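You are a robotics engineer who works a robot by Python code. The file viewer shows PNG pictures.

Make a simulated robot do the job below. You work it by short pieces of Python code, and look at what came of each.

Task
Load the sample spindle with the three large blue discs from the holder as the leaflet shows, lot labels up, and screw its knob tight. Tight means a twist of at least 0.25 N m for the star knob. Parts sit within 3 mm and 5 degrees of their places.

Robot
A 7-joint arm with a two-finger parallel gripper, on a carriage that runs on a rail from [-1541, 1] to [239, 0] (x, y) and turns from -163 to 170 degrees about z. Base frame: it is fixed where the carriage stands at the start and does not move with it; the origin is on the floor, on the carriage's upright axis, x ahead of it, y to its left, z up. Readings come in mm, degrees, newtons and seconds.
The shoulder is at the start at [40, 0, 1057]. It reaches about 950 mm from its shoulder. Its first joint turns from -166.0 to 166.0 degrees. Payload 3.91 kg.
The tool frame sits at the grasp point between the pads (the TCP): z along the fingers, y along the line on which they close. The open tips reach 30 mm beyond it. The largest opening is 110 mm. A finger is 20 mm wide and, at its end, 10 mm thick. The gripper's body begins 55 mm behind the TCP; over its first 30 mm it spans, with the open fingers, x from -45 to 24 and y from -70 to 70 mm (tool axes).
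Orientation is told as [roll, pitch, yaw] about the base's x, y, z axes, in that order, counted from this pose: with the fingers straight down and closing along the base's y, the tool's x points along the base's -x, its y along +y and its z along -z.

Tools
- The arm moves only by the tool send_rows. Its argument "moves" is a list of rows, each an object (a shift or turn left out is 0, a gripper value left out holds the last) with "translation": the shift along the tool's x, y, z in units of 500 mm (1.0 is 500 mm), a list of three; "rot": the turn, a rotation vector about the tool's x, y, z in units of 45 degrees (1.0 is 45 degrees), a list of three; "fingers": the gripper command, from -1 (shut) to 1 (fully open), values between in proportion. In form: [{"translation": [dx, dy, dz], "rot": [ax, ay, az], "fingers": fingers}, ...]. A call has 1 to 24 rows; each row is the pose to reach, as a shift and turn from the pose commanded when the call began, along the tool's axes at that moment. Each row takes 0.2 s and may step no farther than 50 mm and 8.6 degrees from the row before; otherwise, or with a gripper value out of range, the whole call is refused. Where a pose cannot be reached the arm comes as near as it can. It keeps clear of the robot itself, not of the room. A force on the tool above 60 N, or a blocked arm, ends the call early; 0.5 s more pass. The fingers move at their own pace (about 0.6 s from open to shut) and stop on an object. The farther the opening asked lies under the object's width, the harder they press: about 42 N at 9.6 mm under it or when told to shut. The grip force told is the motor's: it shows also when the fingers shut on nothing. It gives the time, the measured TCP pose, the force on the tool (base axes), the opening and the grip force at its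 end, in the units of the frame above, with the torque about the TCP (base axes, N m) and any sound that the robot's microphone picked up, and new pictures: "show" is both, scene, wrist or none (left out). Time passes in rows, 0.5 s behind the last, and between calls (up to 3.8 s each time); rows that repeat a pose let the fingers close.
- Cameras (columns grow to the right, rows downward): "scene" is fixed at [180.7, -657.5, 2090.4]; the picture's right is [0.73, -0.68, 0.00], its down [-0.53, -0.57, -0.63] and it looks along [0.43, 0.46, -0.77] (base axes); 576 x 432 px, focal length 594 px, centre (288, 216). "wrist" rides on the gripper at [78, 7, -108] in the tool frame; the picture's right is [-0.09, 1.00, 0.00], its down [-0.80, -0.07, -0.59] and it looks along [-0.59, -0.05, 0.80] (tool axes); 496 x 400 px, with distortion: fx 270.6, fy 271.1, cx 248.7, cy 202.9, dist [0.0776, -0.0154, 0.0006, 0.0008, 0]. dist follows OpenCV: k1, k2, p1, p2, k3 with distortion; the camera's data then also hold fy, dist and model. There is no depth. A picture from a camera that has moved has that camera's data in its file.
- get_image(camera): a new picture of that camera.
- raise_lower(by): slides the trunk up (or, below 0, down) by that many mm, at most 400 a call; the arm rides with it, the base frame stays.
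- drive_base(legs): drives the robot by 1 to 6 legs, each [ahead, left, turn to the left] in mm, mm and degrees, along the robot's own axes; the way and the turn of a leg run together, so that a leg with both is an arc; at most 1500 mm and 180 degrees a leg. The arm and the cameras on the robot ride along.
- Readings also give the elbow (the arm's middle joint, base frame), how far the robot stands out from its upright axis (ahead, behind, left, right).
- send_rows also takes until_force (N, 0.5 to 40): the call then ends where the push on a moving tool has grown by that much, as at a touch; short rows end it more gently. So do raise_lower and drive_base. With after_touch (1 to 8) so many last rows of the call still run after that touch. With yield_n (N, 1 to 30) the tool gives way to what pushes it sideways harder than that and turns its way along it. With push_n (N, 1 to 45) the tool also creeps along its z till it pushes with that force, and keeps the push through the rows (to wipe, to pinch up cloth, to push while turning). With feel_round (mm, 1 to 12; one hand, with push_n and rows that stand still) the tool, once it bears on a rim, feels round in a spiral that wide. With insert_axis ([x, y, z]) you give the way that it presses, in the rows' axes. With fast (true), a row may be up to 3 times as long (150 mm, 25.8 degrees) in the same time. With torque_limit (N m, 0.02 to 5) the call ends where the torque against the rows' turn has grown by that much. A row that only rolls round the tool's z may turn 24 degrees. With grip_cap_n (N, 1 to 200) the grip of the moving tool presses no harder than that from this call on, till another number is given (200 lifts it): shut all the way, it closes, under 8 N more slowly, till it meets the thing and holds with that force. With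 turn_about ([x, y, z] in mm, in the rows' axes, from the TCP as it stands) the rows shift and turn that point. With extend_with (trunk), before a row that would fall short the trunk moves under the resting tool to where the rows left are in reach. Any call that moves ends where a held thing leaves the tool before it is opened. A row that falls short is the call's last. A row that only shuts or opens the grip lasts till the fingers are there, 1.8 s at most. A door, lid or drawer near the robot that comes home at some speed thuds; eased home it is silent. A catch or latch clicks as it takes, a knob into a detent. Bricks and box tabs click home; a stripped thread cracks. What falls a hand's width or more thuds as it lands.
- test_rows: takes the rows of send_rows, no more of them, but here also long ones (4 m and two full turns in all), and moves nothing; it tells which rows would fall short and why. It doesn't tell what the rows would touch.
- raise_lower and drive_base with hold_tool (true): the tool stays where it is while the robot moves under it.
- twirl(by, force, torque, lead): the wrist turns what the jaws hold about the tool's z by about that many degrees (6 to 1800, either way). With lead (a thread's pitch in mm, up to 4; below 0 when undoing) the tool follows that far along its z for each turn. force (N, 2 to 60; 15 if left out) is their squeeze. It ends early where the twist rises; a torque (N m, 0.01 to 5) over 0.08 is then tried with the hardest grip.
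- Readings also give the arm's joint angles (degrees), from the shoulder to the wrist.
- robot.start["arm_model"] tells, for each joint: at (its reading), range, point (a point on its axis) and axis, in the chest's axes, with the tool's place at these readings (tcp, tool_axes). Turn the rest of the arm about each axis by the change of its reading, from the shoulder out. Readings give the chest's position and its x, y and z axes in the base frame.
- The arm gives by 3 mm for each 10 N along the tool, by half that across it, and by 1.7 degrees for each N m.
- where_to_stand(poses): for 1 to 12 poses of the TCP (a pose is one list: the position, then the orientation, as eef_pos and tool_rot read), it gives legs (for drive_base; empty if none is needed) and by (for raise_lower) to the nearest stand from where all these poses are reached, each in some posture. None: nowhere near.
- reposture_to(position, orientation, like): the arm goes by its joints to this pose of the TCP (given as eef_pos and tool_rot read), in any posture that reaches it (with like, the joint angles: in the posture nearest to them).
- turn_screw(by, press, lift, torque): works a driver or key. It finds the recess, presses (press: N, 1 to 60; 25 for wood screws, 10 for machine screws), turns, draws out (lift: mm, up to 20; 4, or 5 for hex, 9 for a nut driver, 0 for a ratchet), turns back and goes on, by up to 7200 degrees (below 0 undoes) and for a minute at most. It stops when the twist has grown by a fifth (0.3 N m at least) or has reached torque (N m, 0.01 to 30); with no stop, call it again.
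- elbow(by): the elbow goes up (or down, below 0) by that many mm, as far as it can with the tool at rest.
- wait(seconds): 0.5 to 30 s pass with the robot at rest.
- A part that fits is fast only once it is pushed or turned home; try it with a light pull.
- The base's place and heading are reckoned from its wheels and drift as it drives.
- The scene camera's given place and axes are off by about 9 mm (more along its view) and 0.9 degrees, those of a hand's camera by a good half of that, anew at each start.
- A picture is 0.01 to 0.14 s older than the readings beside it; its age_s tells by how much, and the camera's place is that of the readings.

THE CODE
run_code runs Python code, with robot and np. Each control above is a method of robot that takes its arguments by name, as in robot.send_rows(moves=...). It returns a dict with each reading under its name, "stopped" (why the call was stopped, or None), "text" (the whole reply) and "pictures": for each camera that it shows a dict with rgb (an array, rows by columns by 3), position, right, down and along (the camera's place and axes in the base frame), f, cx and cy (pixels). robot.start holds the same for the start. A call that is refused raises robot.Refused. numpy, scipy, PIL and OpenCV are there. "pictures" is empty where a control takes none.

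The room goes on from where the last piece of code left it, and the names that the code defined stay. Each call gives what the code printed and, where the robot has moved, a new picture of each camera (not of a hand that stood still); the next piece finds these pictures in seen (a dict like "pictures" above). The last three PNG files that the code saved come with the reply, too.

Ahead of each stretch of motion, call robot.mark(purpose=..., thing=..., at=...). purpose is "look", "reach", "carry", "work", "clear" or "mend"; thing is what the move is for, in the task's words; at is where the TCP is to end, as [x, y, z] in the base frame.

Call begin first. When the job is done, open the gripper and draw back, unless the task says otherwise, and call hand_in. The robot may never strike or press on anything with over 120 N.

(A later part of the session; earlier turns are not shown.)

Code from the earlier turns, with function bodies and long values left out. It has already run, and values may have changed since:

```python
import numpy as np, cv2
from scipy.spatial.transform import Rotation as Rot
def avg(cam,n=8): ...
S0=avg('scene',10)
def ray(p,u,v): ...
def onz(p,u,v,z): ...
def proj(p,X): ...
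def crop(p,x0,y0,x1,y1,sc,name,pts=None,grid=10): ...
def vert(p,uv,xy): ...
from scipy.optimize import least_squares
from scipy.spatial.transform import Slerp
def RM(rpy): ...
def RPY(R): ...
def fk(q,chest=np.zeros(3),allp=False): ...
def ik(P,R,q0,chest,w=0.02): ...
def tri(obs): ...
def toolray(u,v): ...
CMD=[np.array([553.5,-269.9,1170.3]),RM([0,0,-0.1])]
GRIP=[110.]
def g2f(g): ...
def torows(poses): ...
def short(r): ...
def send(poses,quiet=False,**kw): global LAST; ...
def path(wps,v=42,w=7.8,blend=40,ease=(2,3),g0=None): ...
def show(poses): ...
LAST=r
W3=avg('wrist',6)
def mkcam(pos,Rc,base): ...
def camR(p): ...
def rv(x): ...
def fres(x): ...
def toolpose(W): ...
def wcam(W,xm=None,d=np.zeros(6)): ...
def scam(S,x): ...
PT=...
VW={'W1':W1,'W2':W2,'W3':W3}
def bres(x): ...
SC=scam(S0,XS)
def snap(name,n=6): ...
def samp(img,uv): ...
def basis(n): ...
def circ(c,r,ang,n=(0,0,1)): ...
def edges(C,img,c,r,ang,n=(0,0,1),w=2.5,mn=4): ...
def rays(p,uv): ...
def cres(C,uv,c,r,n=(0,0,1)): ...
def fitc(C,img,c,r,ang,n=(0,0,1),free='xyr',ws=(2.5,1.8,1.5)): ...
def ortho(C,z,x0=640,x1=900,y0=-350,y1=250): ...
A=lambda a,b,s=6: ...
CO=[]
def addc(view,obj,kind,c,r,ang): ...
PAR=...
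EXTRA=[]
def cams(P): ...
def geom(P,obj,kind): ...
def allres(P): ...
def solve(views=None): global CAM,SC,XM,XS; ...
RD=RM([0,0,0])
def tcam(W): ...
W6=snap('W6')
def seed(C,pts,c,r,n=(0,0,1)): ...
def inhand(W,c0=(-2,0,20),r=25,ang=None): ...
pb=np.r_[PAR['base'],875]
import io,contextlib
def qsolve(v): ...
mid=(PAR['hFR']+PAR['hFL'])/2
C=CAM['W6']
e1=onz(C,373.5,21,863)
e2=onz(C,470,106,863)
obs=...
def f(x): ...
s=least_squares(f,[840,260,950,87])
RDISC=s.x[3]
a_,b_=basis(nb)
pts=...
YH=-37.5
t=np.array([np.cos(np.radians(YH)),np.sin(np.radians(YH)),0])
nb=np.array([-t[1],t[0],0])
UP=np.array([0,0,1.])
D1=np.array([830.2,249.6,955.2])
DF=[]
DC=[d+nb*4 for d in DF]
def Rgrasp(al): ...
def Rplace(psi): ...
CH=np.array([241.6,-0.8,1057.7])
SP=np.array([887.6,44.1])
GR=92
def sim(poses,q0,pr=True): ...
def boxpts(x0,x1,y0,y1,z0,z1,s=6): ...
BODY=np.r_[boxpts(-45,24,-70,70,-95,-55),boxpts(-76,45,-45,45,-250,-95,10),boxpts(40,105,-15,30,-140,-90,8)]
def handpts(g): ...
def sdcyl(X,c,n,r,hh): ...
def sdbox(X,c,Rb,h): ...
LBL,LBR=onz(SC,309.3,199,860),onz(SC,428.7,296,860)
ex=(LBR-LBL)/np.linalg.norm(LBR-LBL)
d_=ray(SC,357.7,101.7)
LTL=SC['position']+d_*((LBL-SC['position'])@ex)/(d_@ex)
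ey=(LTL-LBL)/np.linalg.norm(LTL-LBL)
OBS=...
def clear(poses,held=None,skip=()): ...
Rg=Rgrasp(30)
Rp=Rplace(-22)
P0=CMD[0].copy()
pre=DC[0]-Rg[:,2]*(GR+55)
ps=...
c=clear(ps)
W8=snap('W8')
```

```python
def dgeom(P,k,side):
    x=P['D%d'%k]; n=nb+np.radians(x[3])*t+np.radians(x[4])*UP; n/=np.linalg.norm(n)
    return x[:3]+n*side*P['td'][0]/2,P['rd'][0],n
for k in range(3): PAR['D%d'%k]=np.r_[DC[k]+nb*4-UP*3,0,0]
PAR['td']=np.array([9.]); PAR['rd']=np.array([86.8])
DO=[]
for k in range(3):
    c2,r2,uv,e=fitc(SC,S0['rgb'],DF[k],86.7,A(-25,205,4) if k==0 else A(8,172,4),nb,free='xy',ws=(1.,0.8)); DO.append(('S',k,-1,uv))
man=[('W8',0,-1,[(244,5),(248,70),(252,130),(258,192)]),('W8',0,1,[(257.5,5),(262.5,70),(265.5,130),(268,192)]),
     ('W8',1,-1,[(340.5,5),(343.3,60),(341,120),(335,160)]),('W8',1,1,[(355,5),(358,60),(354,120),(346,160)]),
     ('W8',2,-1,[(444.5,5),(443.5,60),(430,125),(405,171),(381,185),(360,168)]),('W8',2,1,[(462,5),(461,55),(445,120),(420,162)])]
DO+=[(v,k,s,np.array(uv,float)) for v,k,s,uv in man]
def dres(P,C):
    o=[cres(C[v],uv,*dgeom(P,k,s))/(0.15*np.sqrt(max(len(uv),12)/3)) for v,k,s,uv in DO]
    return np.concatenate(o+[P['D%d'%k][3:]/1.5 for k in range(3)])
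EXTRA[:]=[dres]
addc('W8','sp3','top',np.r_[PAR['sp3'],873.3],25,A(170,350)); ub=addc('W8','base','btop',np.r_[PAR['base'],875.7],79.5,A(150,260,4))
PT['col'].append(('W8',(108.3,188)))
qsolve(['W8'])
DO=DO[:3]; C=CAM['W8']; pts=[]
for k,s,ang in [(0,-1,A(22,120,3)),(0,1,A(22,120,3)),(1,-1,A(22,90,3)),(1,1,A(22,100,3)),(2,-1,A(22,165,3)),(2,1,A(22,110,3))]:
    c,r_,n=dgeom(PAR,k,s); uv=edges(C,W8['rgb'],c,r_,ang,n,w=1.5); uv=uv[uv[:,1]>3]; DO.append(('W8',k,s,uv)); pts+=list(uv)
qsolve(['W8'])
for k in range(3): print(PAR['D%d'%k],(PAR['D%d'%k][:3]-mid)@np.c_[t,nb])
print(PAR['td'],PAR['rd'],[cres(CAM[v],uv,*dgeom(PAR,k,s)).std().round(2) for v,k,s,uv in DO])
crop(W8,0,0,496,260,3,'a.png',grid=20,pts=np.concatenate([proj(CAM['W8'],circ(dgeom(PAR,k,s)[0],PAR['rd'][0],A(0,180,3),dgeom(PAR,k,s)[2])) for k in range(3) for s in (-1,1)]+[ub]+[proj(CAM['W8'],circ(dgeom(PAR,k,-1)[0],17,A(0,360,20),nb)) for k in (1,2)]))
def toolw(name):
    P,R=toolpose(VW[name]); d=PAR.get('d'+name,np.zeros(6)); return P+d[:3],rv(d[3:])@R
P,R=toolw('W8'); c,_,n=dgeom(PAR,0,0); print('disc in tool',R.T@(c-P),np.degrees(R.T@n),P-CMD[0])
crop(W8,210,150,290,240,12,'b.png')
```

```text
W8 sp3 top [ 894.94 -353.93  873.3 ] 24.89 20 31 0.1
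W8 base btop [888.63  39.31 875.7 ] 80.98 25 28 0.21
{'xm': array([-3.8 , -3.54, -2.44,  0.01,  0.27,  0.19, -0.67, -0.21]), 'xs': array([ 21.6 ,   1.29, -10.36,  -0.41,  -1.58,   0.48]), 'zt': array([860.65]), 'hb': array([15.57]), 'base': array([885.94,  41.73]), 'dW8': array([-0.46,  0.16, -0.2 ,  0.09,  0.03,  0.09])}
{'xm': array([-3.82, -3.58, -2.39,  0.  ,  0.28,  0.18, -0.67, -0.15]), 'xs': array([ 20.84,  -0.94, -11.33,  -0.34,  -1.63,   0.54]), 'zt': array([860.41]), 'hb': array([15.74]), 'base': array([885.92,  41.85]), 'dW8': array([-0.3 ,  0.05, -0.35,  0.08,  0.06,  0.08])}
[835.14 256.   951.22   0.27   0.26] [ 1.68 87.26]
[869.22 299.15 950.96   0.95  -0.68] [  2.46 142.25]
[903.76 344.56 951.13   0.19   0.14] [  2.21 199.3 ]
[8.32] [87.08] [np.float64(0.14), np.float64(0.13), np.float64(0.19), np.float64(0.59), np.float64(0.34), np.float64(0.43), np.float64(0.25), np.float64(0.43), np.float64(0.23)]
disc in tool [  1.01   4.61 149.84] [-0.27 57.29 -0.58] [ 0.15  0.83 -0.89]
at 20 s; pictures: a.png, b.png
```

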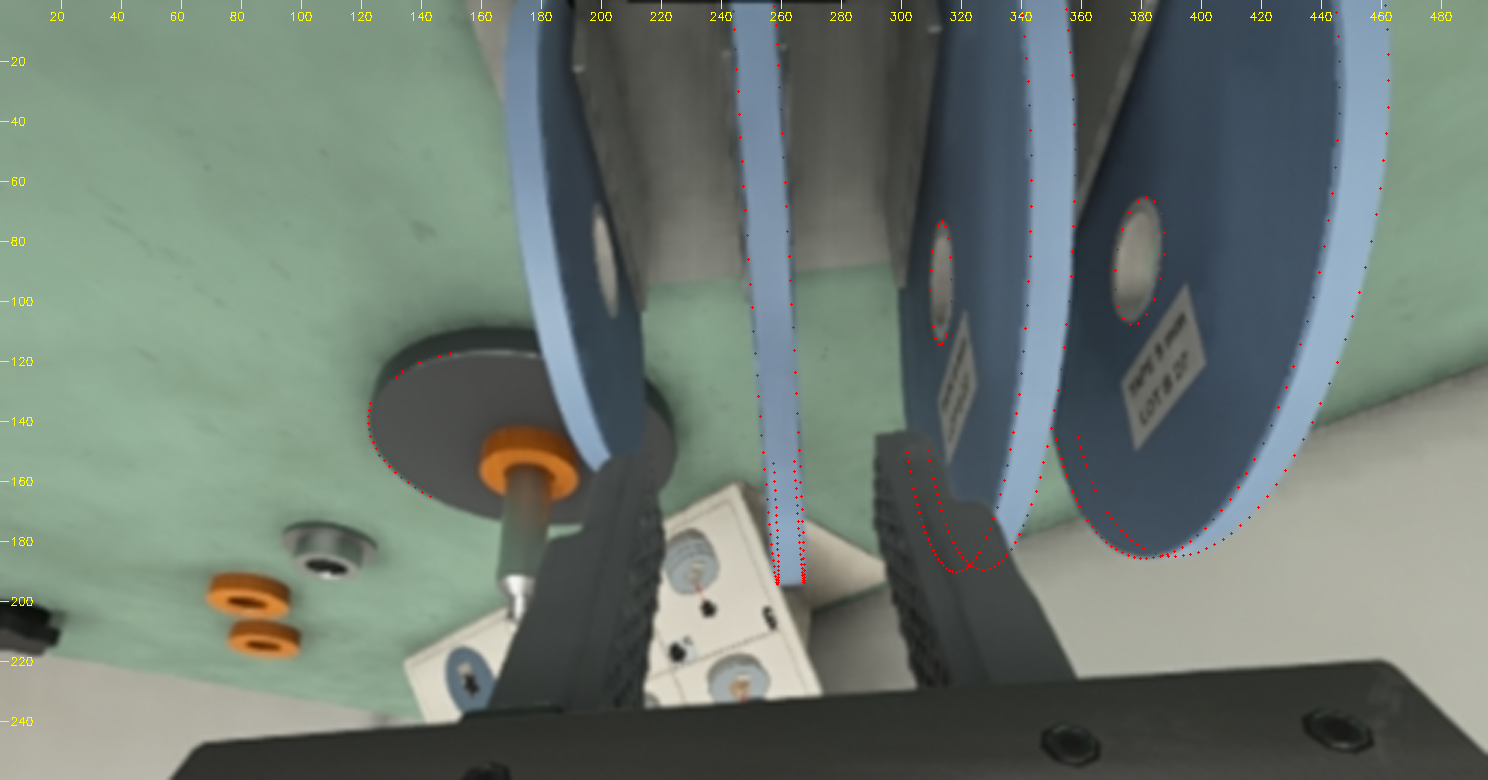

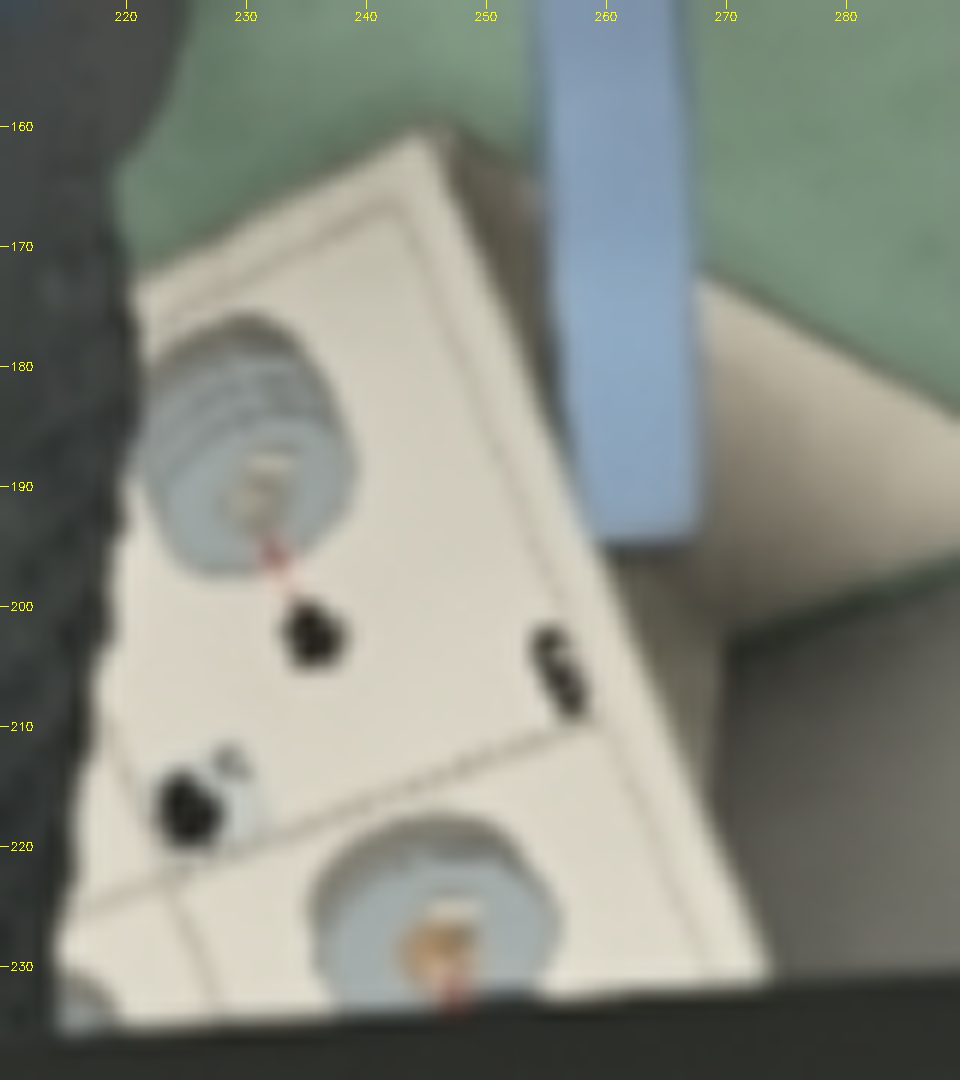

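```python
GR=90
DC=[PAR['D%d'%k][:3].copy() for k in range(3)]
for k in range(3): OBS['d%d'%k]=(lambda c:lambda X:sdcyl(X,c,nb,87,4.3))(DC[k])
G0=CMD[0]+Rg@np.array([1.0,4.6,149.8-GR]); print(G0,G0-(DC[0]-Rg[:,2]*GR))
ps=path([(G0-Rg[:,2]*30,Rg,32),(G0,Rg,26)],v=22,blend=12,ease=(1,2)); ps+=[(G0,Rg,0)]
c=clear(ps[:-1])
r=send(ps)
W9=snap('W9'); crop(W9,100,0,400,260,4,'a.png',grid=20)
P,R=toolw('W9'); print('disc in tool',R.T@(DC[0]-P))
```

```text
[ 800.17  283.48 1030.22] [0.74 0.08 1.06]
clearances {('hand', 'd0'): (8.2, 4), ('hand', 'd1'): (20.0, 4), ('hand', 'small'): (30.2, 4)}
clock: 21.6 | eef_pos: [798.7, 281.3, 1027.5] | tool_rot: [-0.4, -30.0, -37.7] | ft_force: [-0.3, 0.1, 0.0] | moment: [0.01, 0.01, -0.01] | finger_gap: 8.5 | grasp_force: 42.3 | joint angles: [-40.6, 31.7, -2.9, 89.8, -34.0, 56.1, 94.7] | joints allow a turn about the tool's z of: [140.0, -280.0] | chest position: [241.7, -0.9, 1057.7]
   cmd [ 800.17  283.48 1030.22] err [-1.47 -2.18 -2.72] [-0.27  0.21 -0.4 ] stopped: None
W9 tool from cam [ 800.42  283.04 1028.34] [ -0.39 -30.02 -37.71]
disc in tool [ 0.48  0.45 88.79]
at 22 s; pictures: scene, wrist, a.png
```

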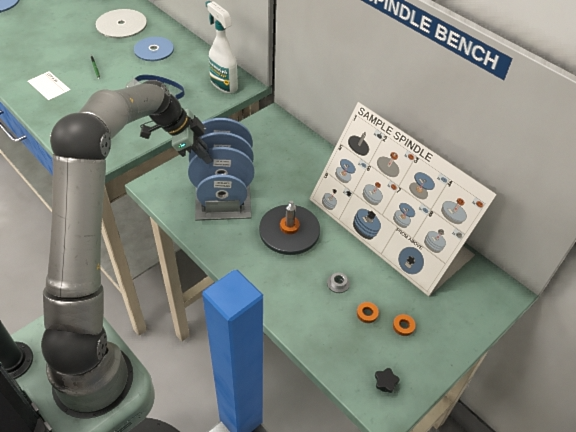

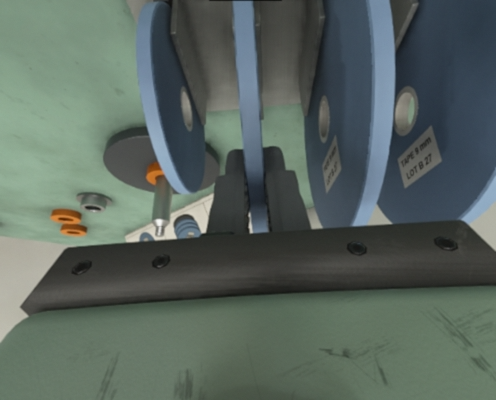

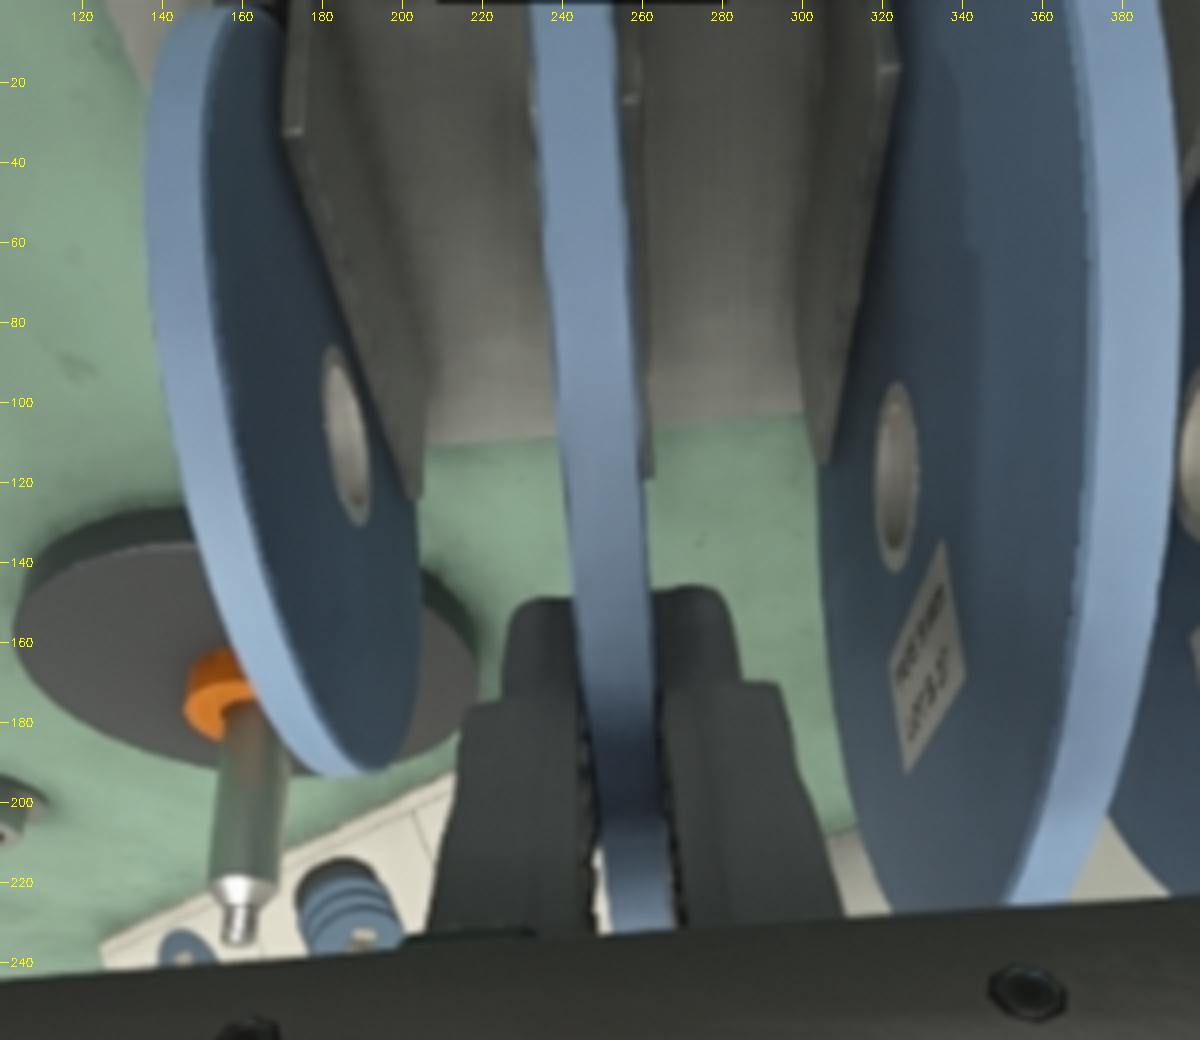

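```python
TC=tcam(W9)
for uv in [(225,174),(216.5,175.5),(285,170),(294.5,170.5),(206,232),(311,228),(228,154),(281,150)]:
    d=ray(TC,*uv); print(uv,TC['position']+d*(10-TC['position'][0])/d[0])
print('tip',vert(wcam(W9),(159.3,233.5),PAR['base']),vert(wcam(W9),(160.3,222),PAR['base']))
HD=np.array([0.3,0,89.6])
DISC=np.concatenate([circ(HD+[0,y,0],rr,A(0,357,3),(0,1,0)) for y in (-4.3,4.3) for rr in (87,75,60,45,30,15)])
def carry_disc(k,zend=996):
    sl=Slerp([0,1],Rot.from_matrix([Rg,Rp])); c0=CMD[0]+Rg@HD; c1=np.r_[SP-[0.6,1.0],zend]
    def wp(c,s): R=sl(s).as_matrix(); return (np.array(c)-R@HD,R,None)
    l=lambda f,z:np.r_[(c0+(c1-c0)*f)[:2],z]
    return path([wp(c0+UP*90,0),wp(l(0.05,1100),0.18),wp(l(0.45,1100),0.6),wp(l(0.95,1035),0.96),wp(c1,1)],v=40,w=8,blend=30,ease=(3,3))
ps=carry_disc(0); show(ps); c=clear(ps,DISC,skip=('d0','holder')); print(clear(ps[4:5],DISC,skip=('d0',)) is None)
print([ (round(OBS['holder'](DISC@R.T+P).min()),((P+R@HD-DC[0])@np.c_[t,nb,UP]).round(1)) for P,R,_ in ps[:7]])
print(robot.test_rows(moves=torows(ps))['text'])
assert min(v[0] for v in c.values())>12 and len(ps)<=24
robot.mark(purpose="carry",thing="first large blue disc",at=(np.r_[SP,937]-Rp@HD).round().tolist())
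r=send(ps)
W10=snap('W10'); crop(W10,0,0,496,260,3,'a.png',grid=20); crop(W10['S'],200,130,340,265,8,'b.png')
```

```text
(225, 174) [ 10.   -13.86   2.3 ]
(216.5, 175.5) [ 10.   -17.89   1.51]
(285, 170) [10.   14.65  1.53]
(294.5, 170.5) [10.   18.91  0.35]
(206, 232) [ 10.   -17.82 -38.15]
(311, 228) [ 10.    19.14 -39.75]
(228, 154) [ 10.   -13.73  23.62]
(281, 150) [10.   14.8  23.02]
tip [886.9   42.41 973.68] [886.71  42.3  957.65]
[ 800.  283. 1040.] [ -0. -30. -37.] None 9.9 0.0
[ 800.  283. 1060.] [ -0. -30. -37.] None 19.7 0.0
[ 800.  283. 1089.] [ -0. -30. -37.] None 29.6 0.0
[ 800.  284. 1122.] [ -2. -31. -35.] None 32.5 2.6
[ 798.  285. 1143.] [ -8. -34. -28.] None 20.9 7.0
[ 797.  286. 1159.] [-16. -37. -20.] None 16.6 7.9
[ 796.  279. 1163.] [-24. -39. -10.] None 7.7 7.9
[ 796.  267. 1157.] [-33. -40.  -1.] None 13.4 7.9
[ 796.  255. 1151.] [-41. -39.   9.] None 13.6 7.9
[ 795.  243. 1145.] [-50. -38.  18.] None 13.6 7.9
[ 795.  231. 1139.] [-57. -35.  27.] None 13.6 7.9
[ 795.  217. 1132.] [-64. -32.  35.] None 15.1 7.9
[ 796.  198. 1118.] [-70. -27.  42.] None 24.1 7.9
[ 798.  173. 1100.] [-76. -23.  48.] None 30.4 7.9
[ 799.  149. 1081.] [-80. -17.  54.] None 30.5 7.9
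[ 801.  125. 1063.] [-84. -12.  59.] None 30.5 7.9
[ 802.  101. 1044.] [-87.  -6.  64.] None 30.7 7.7
[ 803.   87. 1023.] [-89.  -3.  66.] None 25.0 4.5
[ 804.   80. 1005.] [-90.  -1.  67.] None 18.8 2.3
[804.  77. 996.] [-90.   0.  68.] None 9.9 1.0
clearances {('hand', 'small'): (20.5, 15), ('hand', 'd1'): (33.2, 0), ('held', 'table'): (8.7, 0), ('held', 'small'): (18.3, 6), ('held', 'd1'): (45.9, 3), ('held', 'shaft'): (15.8, 19), ('hand', 'shaft'): (48.8, 19)}
clearances {('hand', 'd1'): (41.4, 0), ('held', 'table'): (43.9, 0), ('held', 'small'): (31.1, 0), ('held', 'holder'): (-6.1, 0), ('held', 'd1'): (44.6, 0)}
False
[(-23, array([ 0.1,  0.5, 11.1])), (-15, array([ 0.1,  0.5, 30.9])), (15, array([ 0.1,  0.5, 60.5])), (48, array([ 1.2, -0.7, 94.1])), (73, array([  4.2,  -3.4, 118.2])), (95, array([  8.3,  -6.5, 139.2])), (105, array([ 17.1, -14.2, 148. ]))]
every row is in reach
Traceback (most recent call last):
  File "code24", line 16, in <module>
    assert min(v[0] for v in c.values())>12 and len(ps)<=24
           ^^^^^^^^^^^^^^^^^^^^^^^^^^^^^^^^^^^^^^^^^^^^^^^^
AssertionError
at 22 s; pictures: scene, wrist
```

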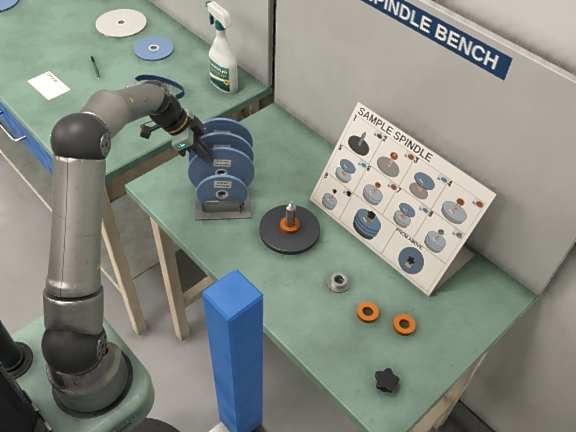

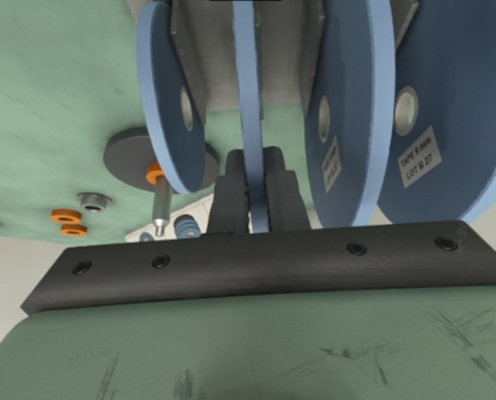

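```python
def carry_disc(k,zend=996):
    sl=Slerp([0,1],Rot.from_matrix([CMD[1],Rp])); c0=CMD[0]+CMD[1]@HD; c1=np.r_[SP-[0.6,1.0],zend]
    def wp(c,s): R=sl(s).as_matrix(); return (np.array(c)-R@HD,R,None)
    l=lambda f,z:np.r_[(c0+(c1-c0)*f)[:2],z]
    return path([wp(c0+UP*90,0),wp(l(0.04,1105),0.15),wp(l(0.5,1105),0.6),wp(l(0.98,1040),0.95),wp(c1,1)],v=40,w=8,blend=30,ease=(3,3))
ps=carry_disc(0); c=clear(ps,DISC,skip=('d0','holder','table'))
assert min(v[0] for v in c.values())>12 and len(ps)<=24
robot.mark(purpose="carry",thing="first large blue disc",at=(np.r_[SP,937]-Rp@HD).round().tolist())
r=send(ps)
W10=snap('W10'); crop(W10,0,0,496,260,3,'a.png',grid=20); crop(W10['S'],200,130,340,265,8,'b.png')
```

```text
clearances {('hand', 'small'): (26.7, 15), ('hand', 'd1'): (33.2, 0), ('held', 'small'): (23.2, 6), ('held', 'd1'): (45.9, 3), ('held', 'shaft'): (15.8, 19), ('hand', 'shaft'): (48.8, 19)}
clock: 26.1 | eef_pos: [802.1, 74.4, 992.8] | tool_rot: [-89.8, 0.2, 67.5] | ft_force: [0.2, 0.1, -2.2] | moment: [0.04, 0.17, -0.02] | finger_gap: 8.5 | grasp_force: 42.2 | joint angles: [-40.3, 38.2, -17.0, 131.9, -129.6, 74.7, 88.1] | joints allow a turn about the tool's z of: [90.0, -340.0] | chest position: [241.7, -1.0, 1057.8]
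   cmd [804.04  76.94 996.  ] err [-1.94 -2.54 -3.2 ] [-0.11  0.26 -0.5 ] stopped: None
W10 tool from cam [802.64  75.27 993.57] [-89.89   0.16  67.51]
at 26 s; pictures: scene, wrist, a.png, b.png
```

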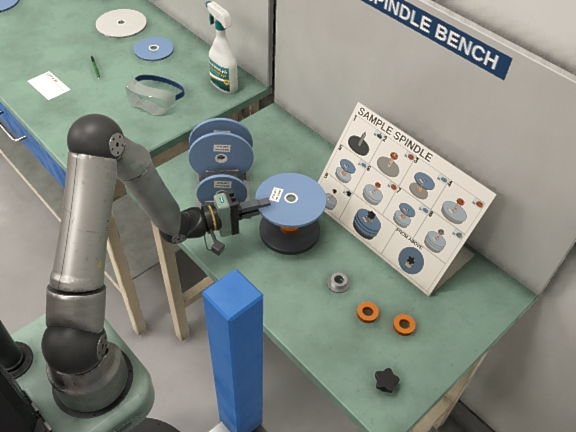

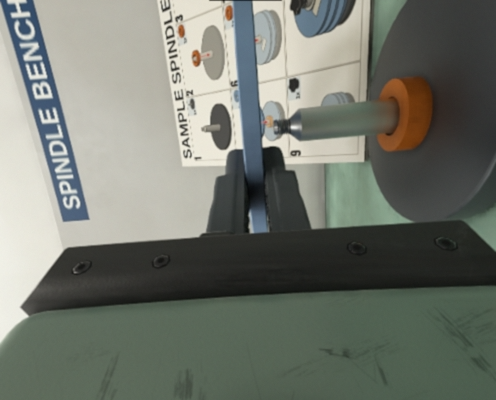

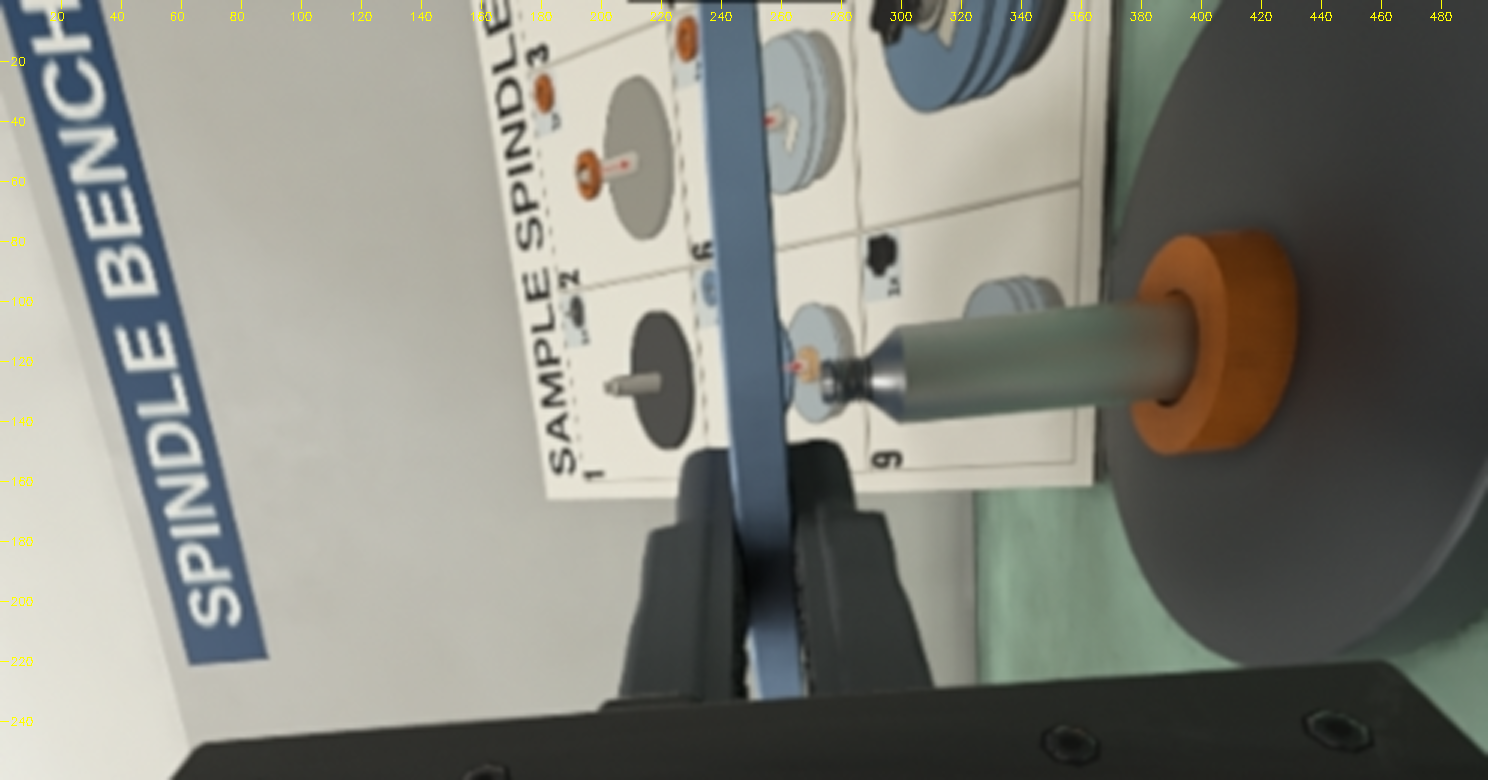

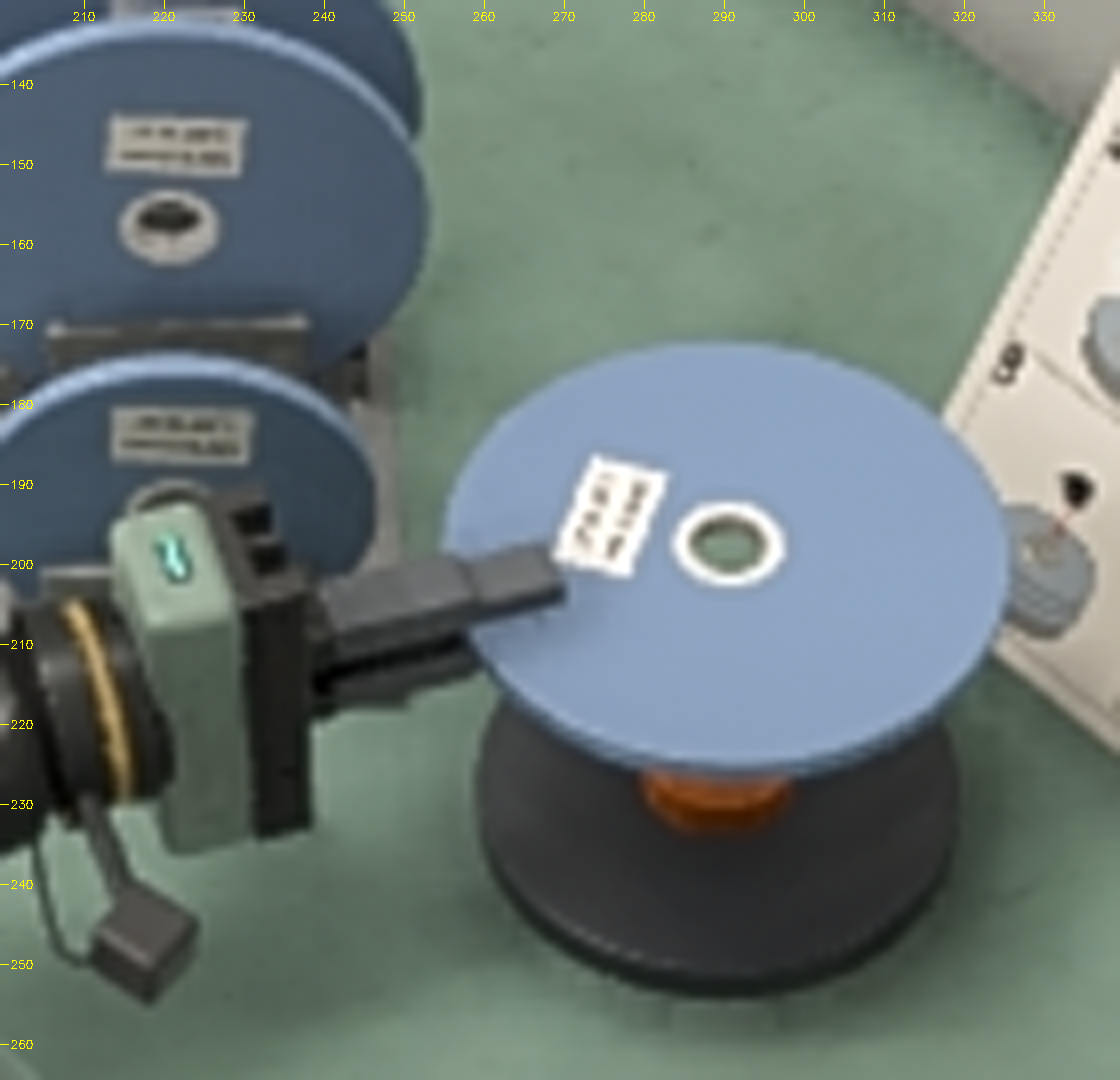

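```python
def geom(P,obj,kind):
    zt=P['zt'][0]
    z,r={'top':(zt+P['hs'][0],P['rs'][0]),'bot':(zt,P['rs'][0]),'btop':(zt+P['hb'][0],P['rb'][0]),'s1top':(P.get('z1',[889])[0],P['rs'][0])}[kind]
    return np.r_[P[obj][:2],z],r
PAR['z1']=np.array([889.5]); PAR['s1']=PAR['base'].copy(); PAR['ztip']=np.array([974.]); PAR['zsh']=np.array([956.])
ua=addc('W10','base','btop',np.r_[PAR['base'],876],79.5,A(-30,125,4))
ub=addc('W10','s1','s1top',np.r_[PAR['base'],889.5],25,A(45,330,6))
uc=addc('SW8','s1','s1top',np.r_[PAR['base'],889.5],25,A(90,370,8))
def shaftres(P,C):
    return np.r_[(proj(C['W10'],np.r_[P['base'],P['ztip']])[0]-(273.7,126.8))/.4,(proj(C['W10'],np.r_[P['base'],P['zsh']])[0]-(299.5,124.2))/.4,(P['s1']-P['base'])/0.7]
EXTRA[:]=[dres,shaftres]
qsolve(['W10']); print({k:PAR[k] for k in ('z1','s1','ztip','zsh','hs')})
def discpos(name):
    P,R=toolw(name); c=P+R@HD; print('tool',P,'disc by hand',c,'normal tilt',np.degrees(-R[:2,1]))
    c2,r2,uv,e=fitc(SC,VW[name]['S']['rgb'],c+UP*4.3,87.1,np.r_[A(-150,140,4)],ws=(1.2,.9,.8)); print('scene rim',c2,r2,len(uv),e)
    c3,r3,uv2,e=fitc(SC,VW[name]['S']['rgb'],c2,17,A(0,350,10),ws=(1.,.8)); print('scene hub',c3,r3,e,'spindle',PAR['base']); return c,c2,np.r_[uv,uv2]
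c,c2,uv=discpos('W10')
crop(W10,250,0,496,240,5,'a.png',pts=np.r_[ua,ub]); crop(W10['S'],240,160,340,265,10,'b.png',pts=uv)
print(LAST['stands out'])
```

```text
W10 base btop [893.76  44.09 876.  ] 80.19 16 39 0.23
W10 s1 s1top [883.7   50.72 889.5 ] 31.8 4 48 0.14
SW8 s1 s1top [887.69  43.09 889.5 ] 25.33 35 36 0.13
{'xm': array([-3.86, -4.13, -2.25, -0.14,  0.29,  0.06, -0.67, -0.  ]), 'xs': array([30.84, -2.59, -5.01, -0.39, -1.2 ,  0.73]), 'zt': array([859.12]), 'hb': array([17.49]), 'base': array([885.59,  42.39]), 'dW10': array([ 2.28,  0.2 , -1.64, -0.1 ,  0.74,  0.02])}
{'z1': array([881.45]), 's1': array([887.72,  44.27]), 'ztip': array([975.51]), 'zsh': array([956.46]), 'hs': array([13.33])}
tool [804.93  75.47 991.94] disc by hand [887.6   40.95 990.76] normal tilt [0.9  0.21]
scene rim [882.57  38.79 995.06] 87.07799142372293 71 0.22312871983844274
scene hub [883.89  39.01 995.06] 16.89940797569714 0.08137317735734415 spindle [885.59  42.39]
[593.0, 1993.0, 243.0, 209.0]
at 26 s; pictures: a.png, b.png
```

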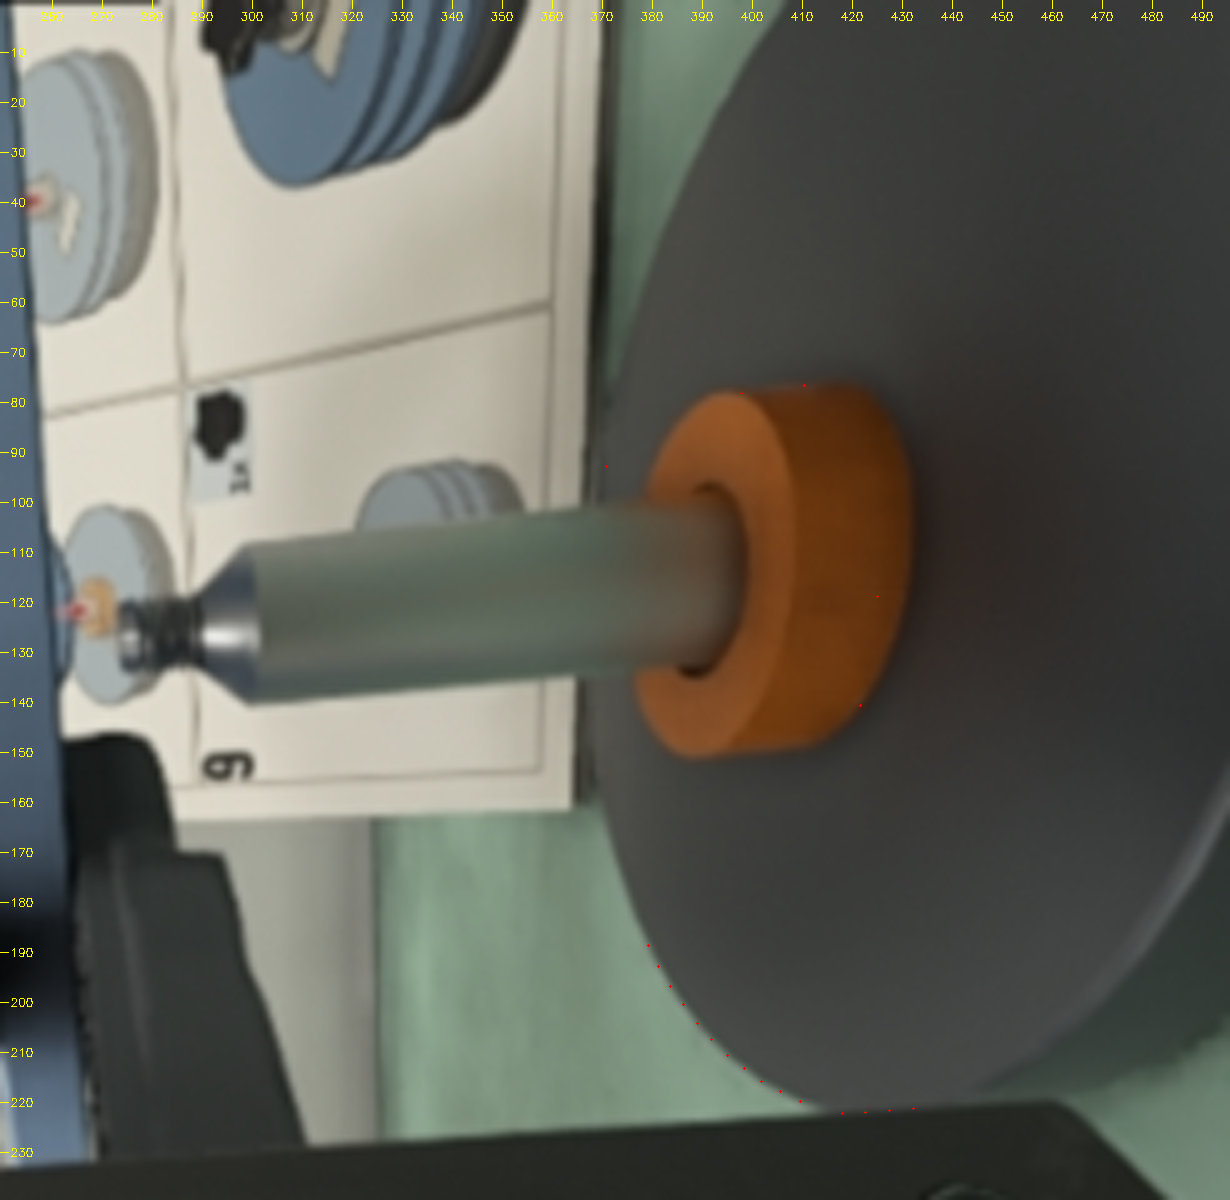

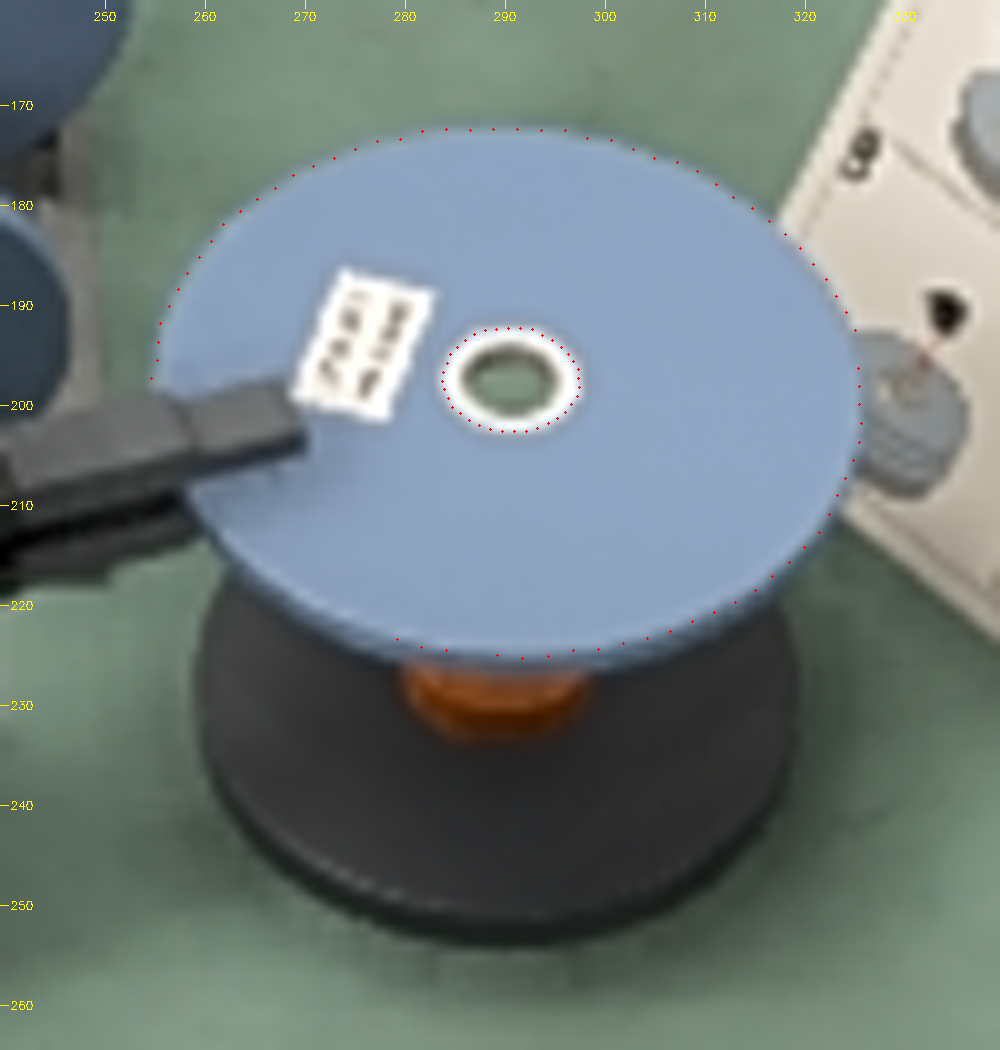

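```python
CO[:]=[c for c in CO if not (c[0]=='W10')]
def geom(P,obj,kind):
    zt=P['zt'][0]
    z,r={'top':(zt+P['hs'][0],P['rs'][0]),'bot':(zt,P['rs'][0]),'btop':(zt+P['hb'][0],P['rb'][0]),'s1top':(P['z1'][0],P['rs'][0]),'s1bot':(zt+P['hb'][0],P['rs'][0])}[kind]
    return np.r_[P[obj][:2],z],r
CO+= [('W10','base','btop',np.array([(406,1),(393.5,19),(380,48),(371,162),(379,188.5),(398,213),(418,222)],float)),
      ('W10','s1','s1top',np.array([(396,78),(408.5,108),(389,151),(377,136),(380,95),(403.5,135),(404,85)],float)),
      ('W10','s1','s1bot',np.array([(432.3,105),(428,130),(427.5,83),(416,146.5)],float))]
qsolve(['W10']); print({k:PAR[k] for k in ('z1','s1','ztip','zsh','hs','rs','rb')})
CO[:]=[c for c in CO if not (c[0]=='W10')]; pts=[]
for o,k,ang in [('base','btop',np.r_[A(-62,-25,3),A(20,100,3)]),('s1','s1top',A(45,325,6)),('s1','s1bot',A(110,250,6))]:
    uv=edges(CAM['W10'],W10['rgb'],*geom(PAR,o,k),ang,w=1.8,mn=2); CO.append(('W10',o,k,uv)); pts+=list(uv)
qsolve(['W10']); print({k:PAR[k] for k in ('z1','s1','ztip','zsh','hs','rs','rb','rd','D0')})
print([(v,o,k,cres(CAM[v],uv,*geom(PAR,o,k)).mean().round(2),cres(CAM[v],uv,*geom(PAR,o,k)).std().round(2)) for v,o,k,uv in CO])
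c,c2,uv=discpos('W10'); print(shaftres(PAR,CAM))
crop(W10,250,0,496,240,5,'a.png',pts=pts)
```

```text
{'xm': array([-3.69, -3.75, -3.61, -0.07,  0.24,  0.16, -0.66, -1.3 ]), 'xs': array([ 20.59,  -1.46, -11.37,  -0.3 ,  -1.68,   0.59]), 'zt': array([861.81]), 'hb': array([15.8]), 'base': array([886.02,  42.32]), 'dW10': array([-0.49, -1.41, -1.24,  0.13,  0.06, -0.05])}
{'z1': array([891.69]), 's1': array([886.86,  43.14]), 'ztip': array([976.52]), 'zsh': array([957.08]), 'hs': array([13.32]), 'rs': array([24.95]), 'rb': array([79.32])}
{'xm': array([-3.75, -3.93, -3.49, -0.11,  0.26,  0.12, -0.66, -1.18]), 'xs': array([ 20.31,  -1.29, -10.93,  -0.32,  -1.69,   0.59]), 'zt': array([861.33]), 'hb': array([16.22]), 'base': array([885.89,  42.37]), 'dW10': array([-0.54, -1.17, -1.03,  0.07,  0.18, -0.04])}
{'z1': array([891.56]), 's1': array([887.26,  43.13]), 'ztip': array([976.57]), 'zsh': array([957.14]), 'hs': array([13.3]), 'rs': array([25.]), 'rb': array([79.19]), 'rd': array([87.07]), 'D0': array([834.83, 256.33, 952.74,   0.21,   0.35])}
[('W2', 'sp1', 'top', np.float64(-0.01), np.float64(0.12)), ('W3', 'sp1', 'top', np.float64(-0.02), np.float64(0.12)), ('S', 'sp1', 'top', np.float64(0.0), np.float64(0.34)), ('W1', 'sp1', 'top', np.float64(0.01), np.float64(0.15)), ('W4', 'sp1b', 'top', np.float64(0.02), np.float64(0.13)), ('W4', 'sp1b', 'bot', np.float64(0.06), np.float64(0.09)), ('S', 'sp1b', 'top', np.float64(0.45), np.float64(0.47)), ('W3', 'sp3', 'top', np.float64(-0.02), np.float64(0.1)), ('S', 'sp3', 'top', np.float64(-0.03), np.float64(0.1)), ('S', 'sp2', 'top', np.float64(-0.02), np.float64(0.14)), ('W3', 'sp2', 'top', np.float64(-0.03), np.float64(0.11)), ('W3', 'base', 'btop', np.float64(-0.04), np.float64(0.2)), ('S', 'base', 'btop', np.float64(-0.04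), np.float64(0.18)), ('W6', 'base', 'btop', np.float64(0.01), np.float64(0.23)), ('W7', 'base', 'btop', np.float64(0.04), np.float64(0.36)), ('W8', 'sp3', 'top', np.float64(-0.02), np.float64(0.12)), ('W8', 'base', 'btop', np.float64(0.03), np.float64(0.22)), ('S', 's1', 's1top', np.float64(-0.1), np.float64(0.14)), ('W10', 'base', 'btop', np.float64(0.03), np.float64(0.15)), ('W10', 's1', 's1top', np.float64(-0.15), np.float64(0.17)), ('W10', 's1', 's1bot', np.float64(0.04), np.float64(0.18))]
tool [802.1   74.1  992.54] disc by hand [884.75  39.49 992.06] normal tilt [0.35 0.04]
scene rim [882.88  39.52 996.36] 87.2000836058339 72 0.18941262408053075
scene hub [884.04  39.68 996.36] 16.915907428338016 0.08897385320409781 spindle [885.89  42.37]
[-0.04 -0.47 -0.   -0.04  1.95  1.08]
at 26 s; pictures: a.png
```

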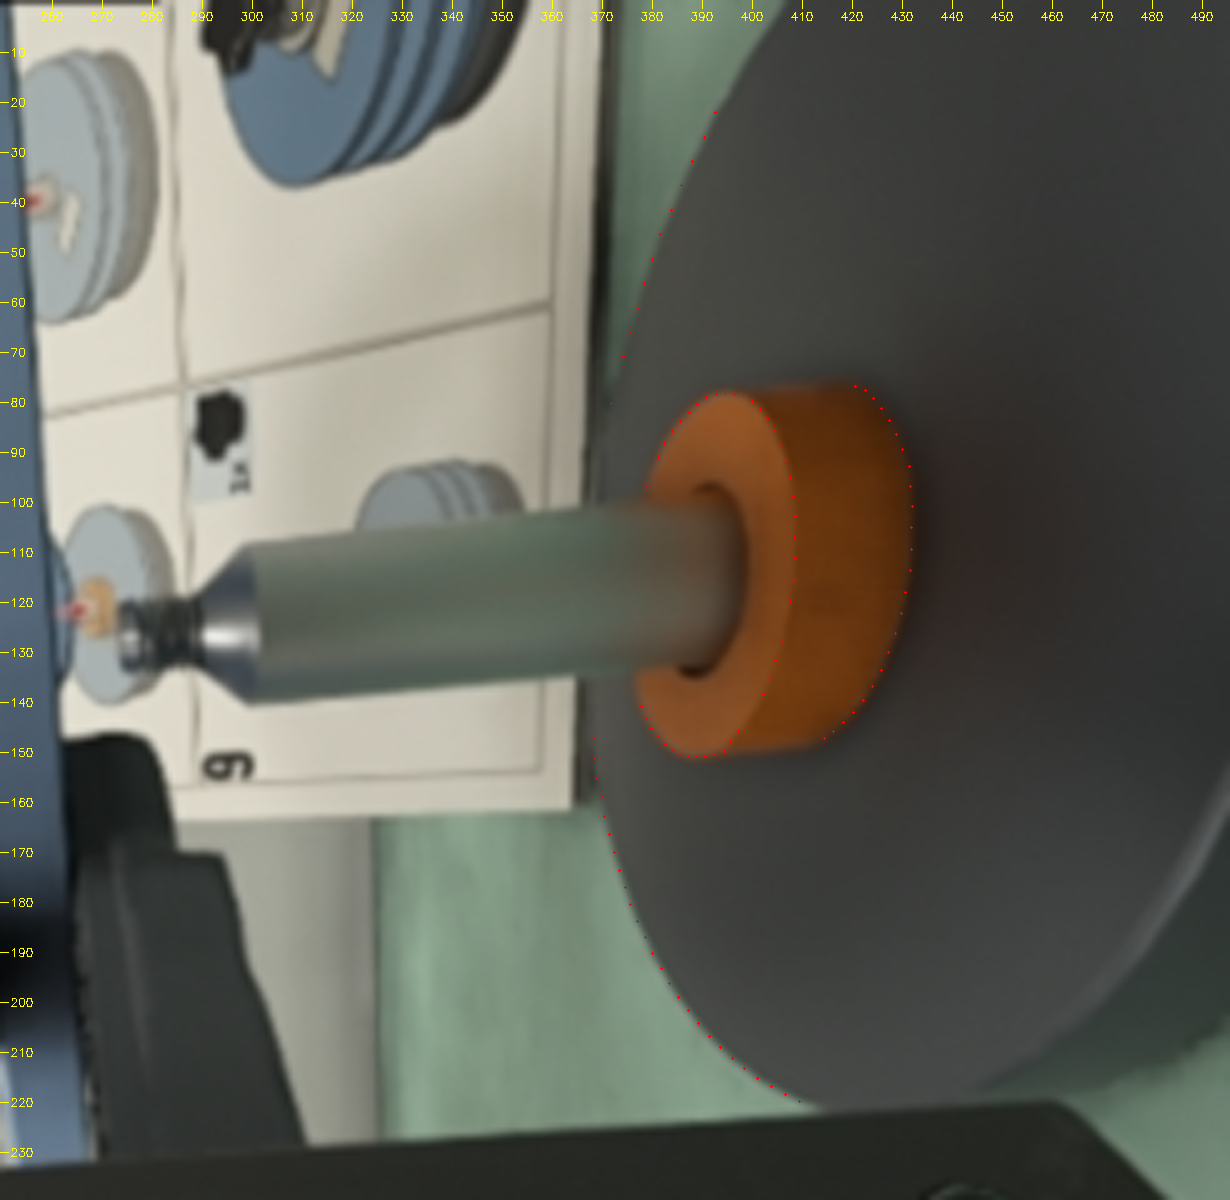

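```python
tx,ty=CMD[0][0]+2.0,CMD[0][1]+2.7
ps=[(np.array([tx,ty,z]),Rp,None) for z in (990,982,974,966,958,950,942.5)]
r=send(ps,until_force=6)
W11=snap('W11'); crop(W11,100,0,496,260,4,'a.png',grid=20); crop(W11['S'],200,150,340,275,8,'b.png')
c,c2,uv=discpos('W11')
```

```text
clock: 28.7 | eef_pos: [805.4, 78.0, 938.9] | tool_rot: [-90.0, 0.3, 67.8] | ft_force: [2.2, -1.0, -1.6] | moment: [0.03, 0.09, 0.02] | finger_gap: 8.5 | grasp_force: 41.7 | joint angles: [-39.9, 47.4, -16.2, 129.1, -129.2, 78.0, 93.7] | joints allow a turn about the tool's z of: [130.0, -350.0] | chest position: [241.9, -1.0, 1057.9]
   cmd [806.04  79.64 942.5 ] err [-0.64 -1.64 -3.6 ] [-0.28  0.11 -0.2 ] stopped: None
W11 tool from cam [806.52  77.38 941.9 ] [-90.18   0.24  67.86]
tool [806.52  77.38 941.9 ] disc by hand [889.4   43.34 942.18] normal tilt [-0.07  0.29]
scene rim [884.69  40.91 946.48] 87.19809012211256 67 0.15676415279204434
scene hub [885.86  41.4  946.48] 16.776836480458858 0.11660875726850803 spindle [885.89  42.37]
at 29 s; pictures: scene, wrist, a.png, b.png
```

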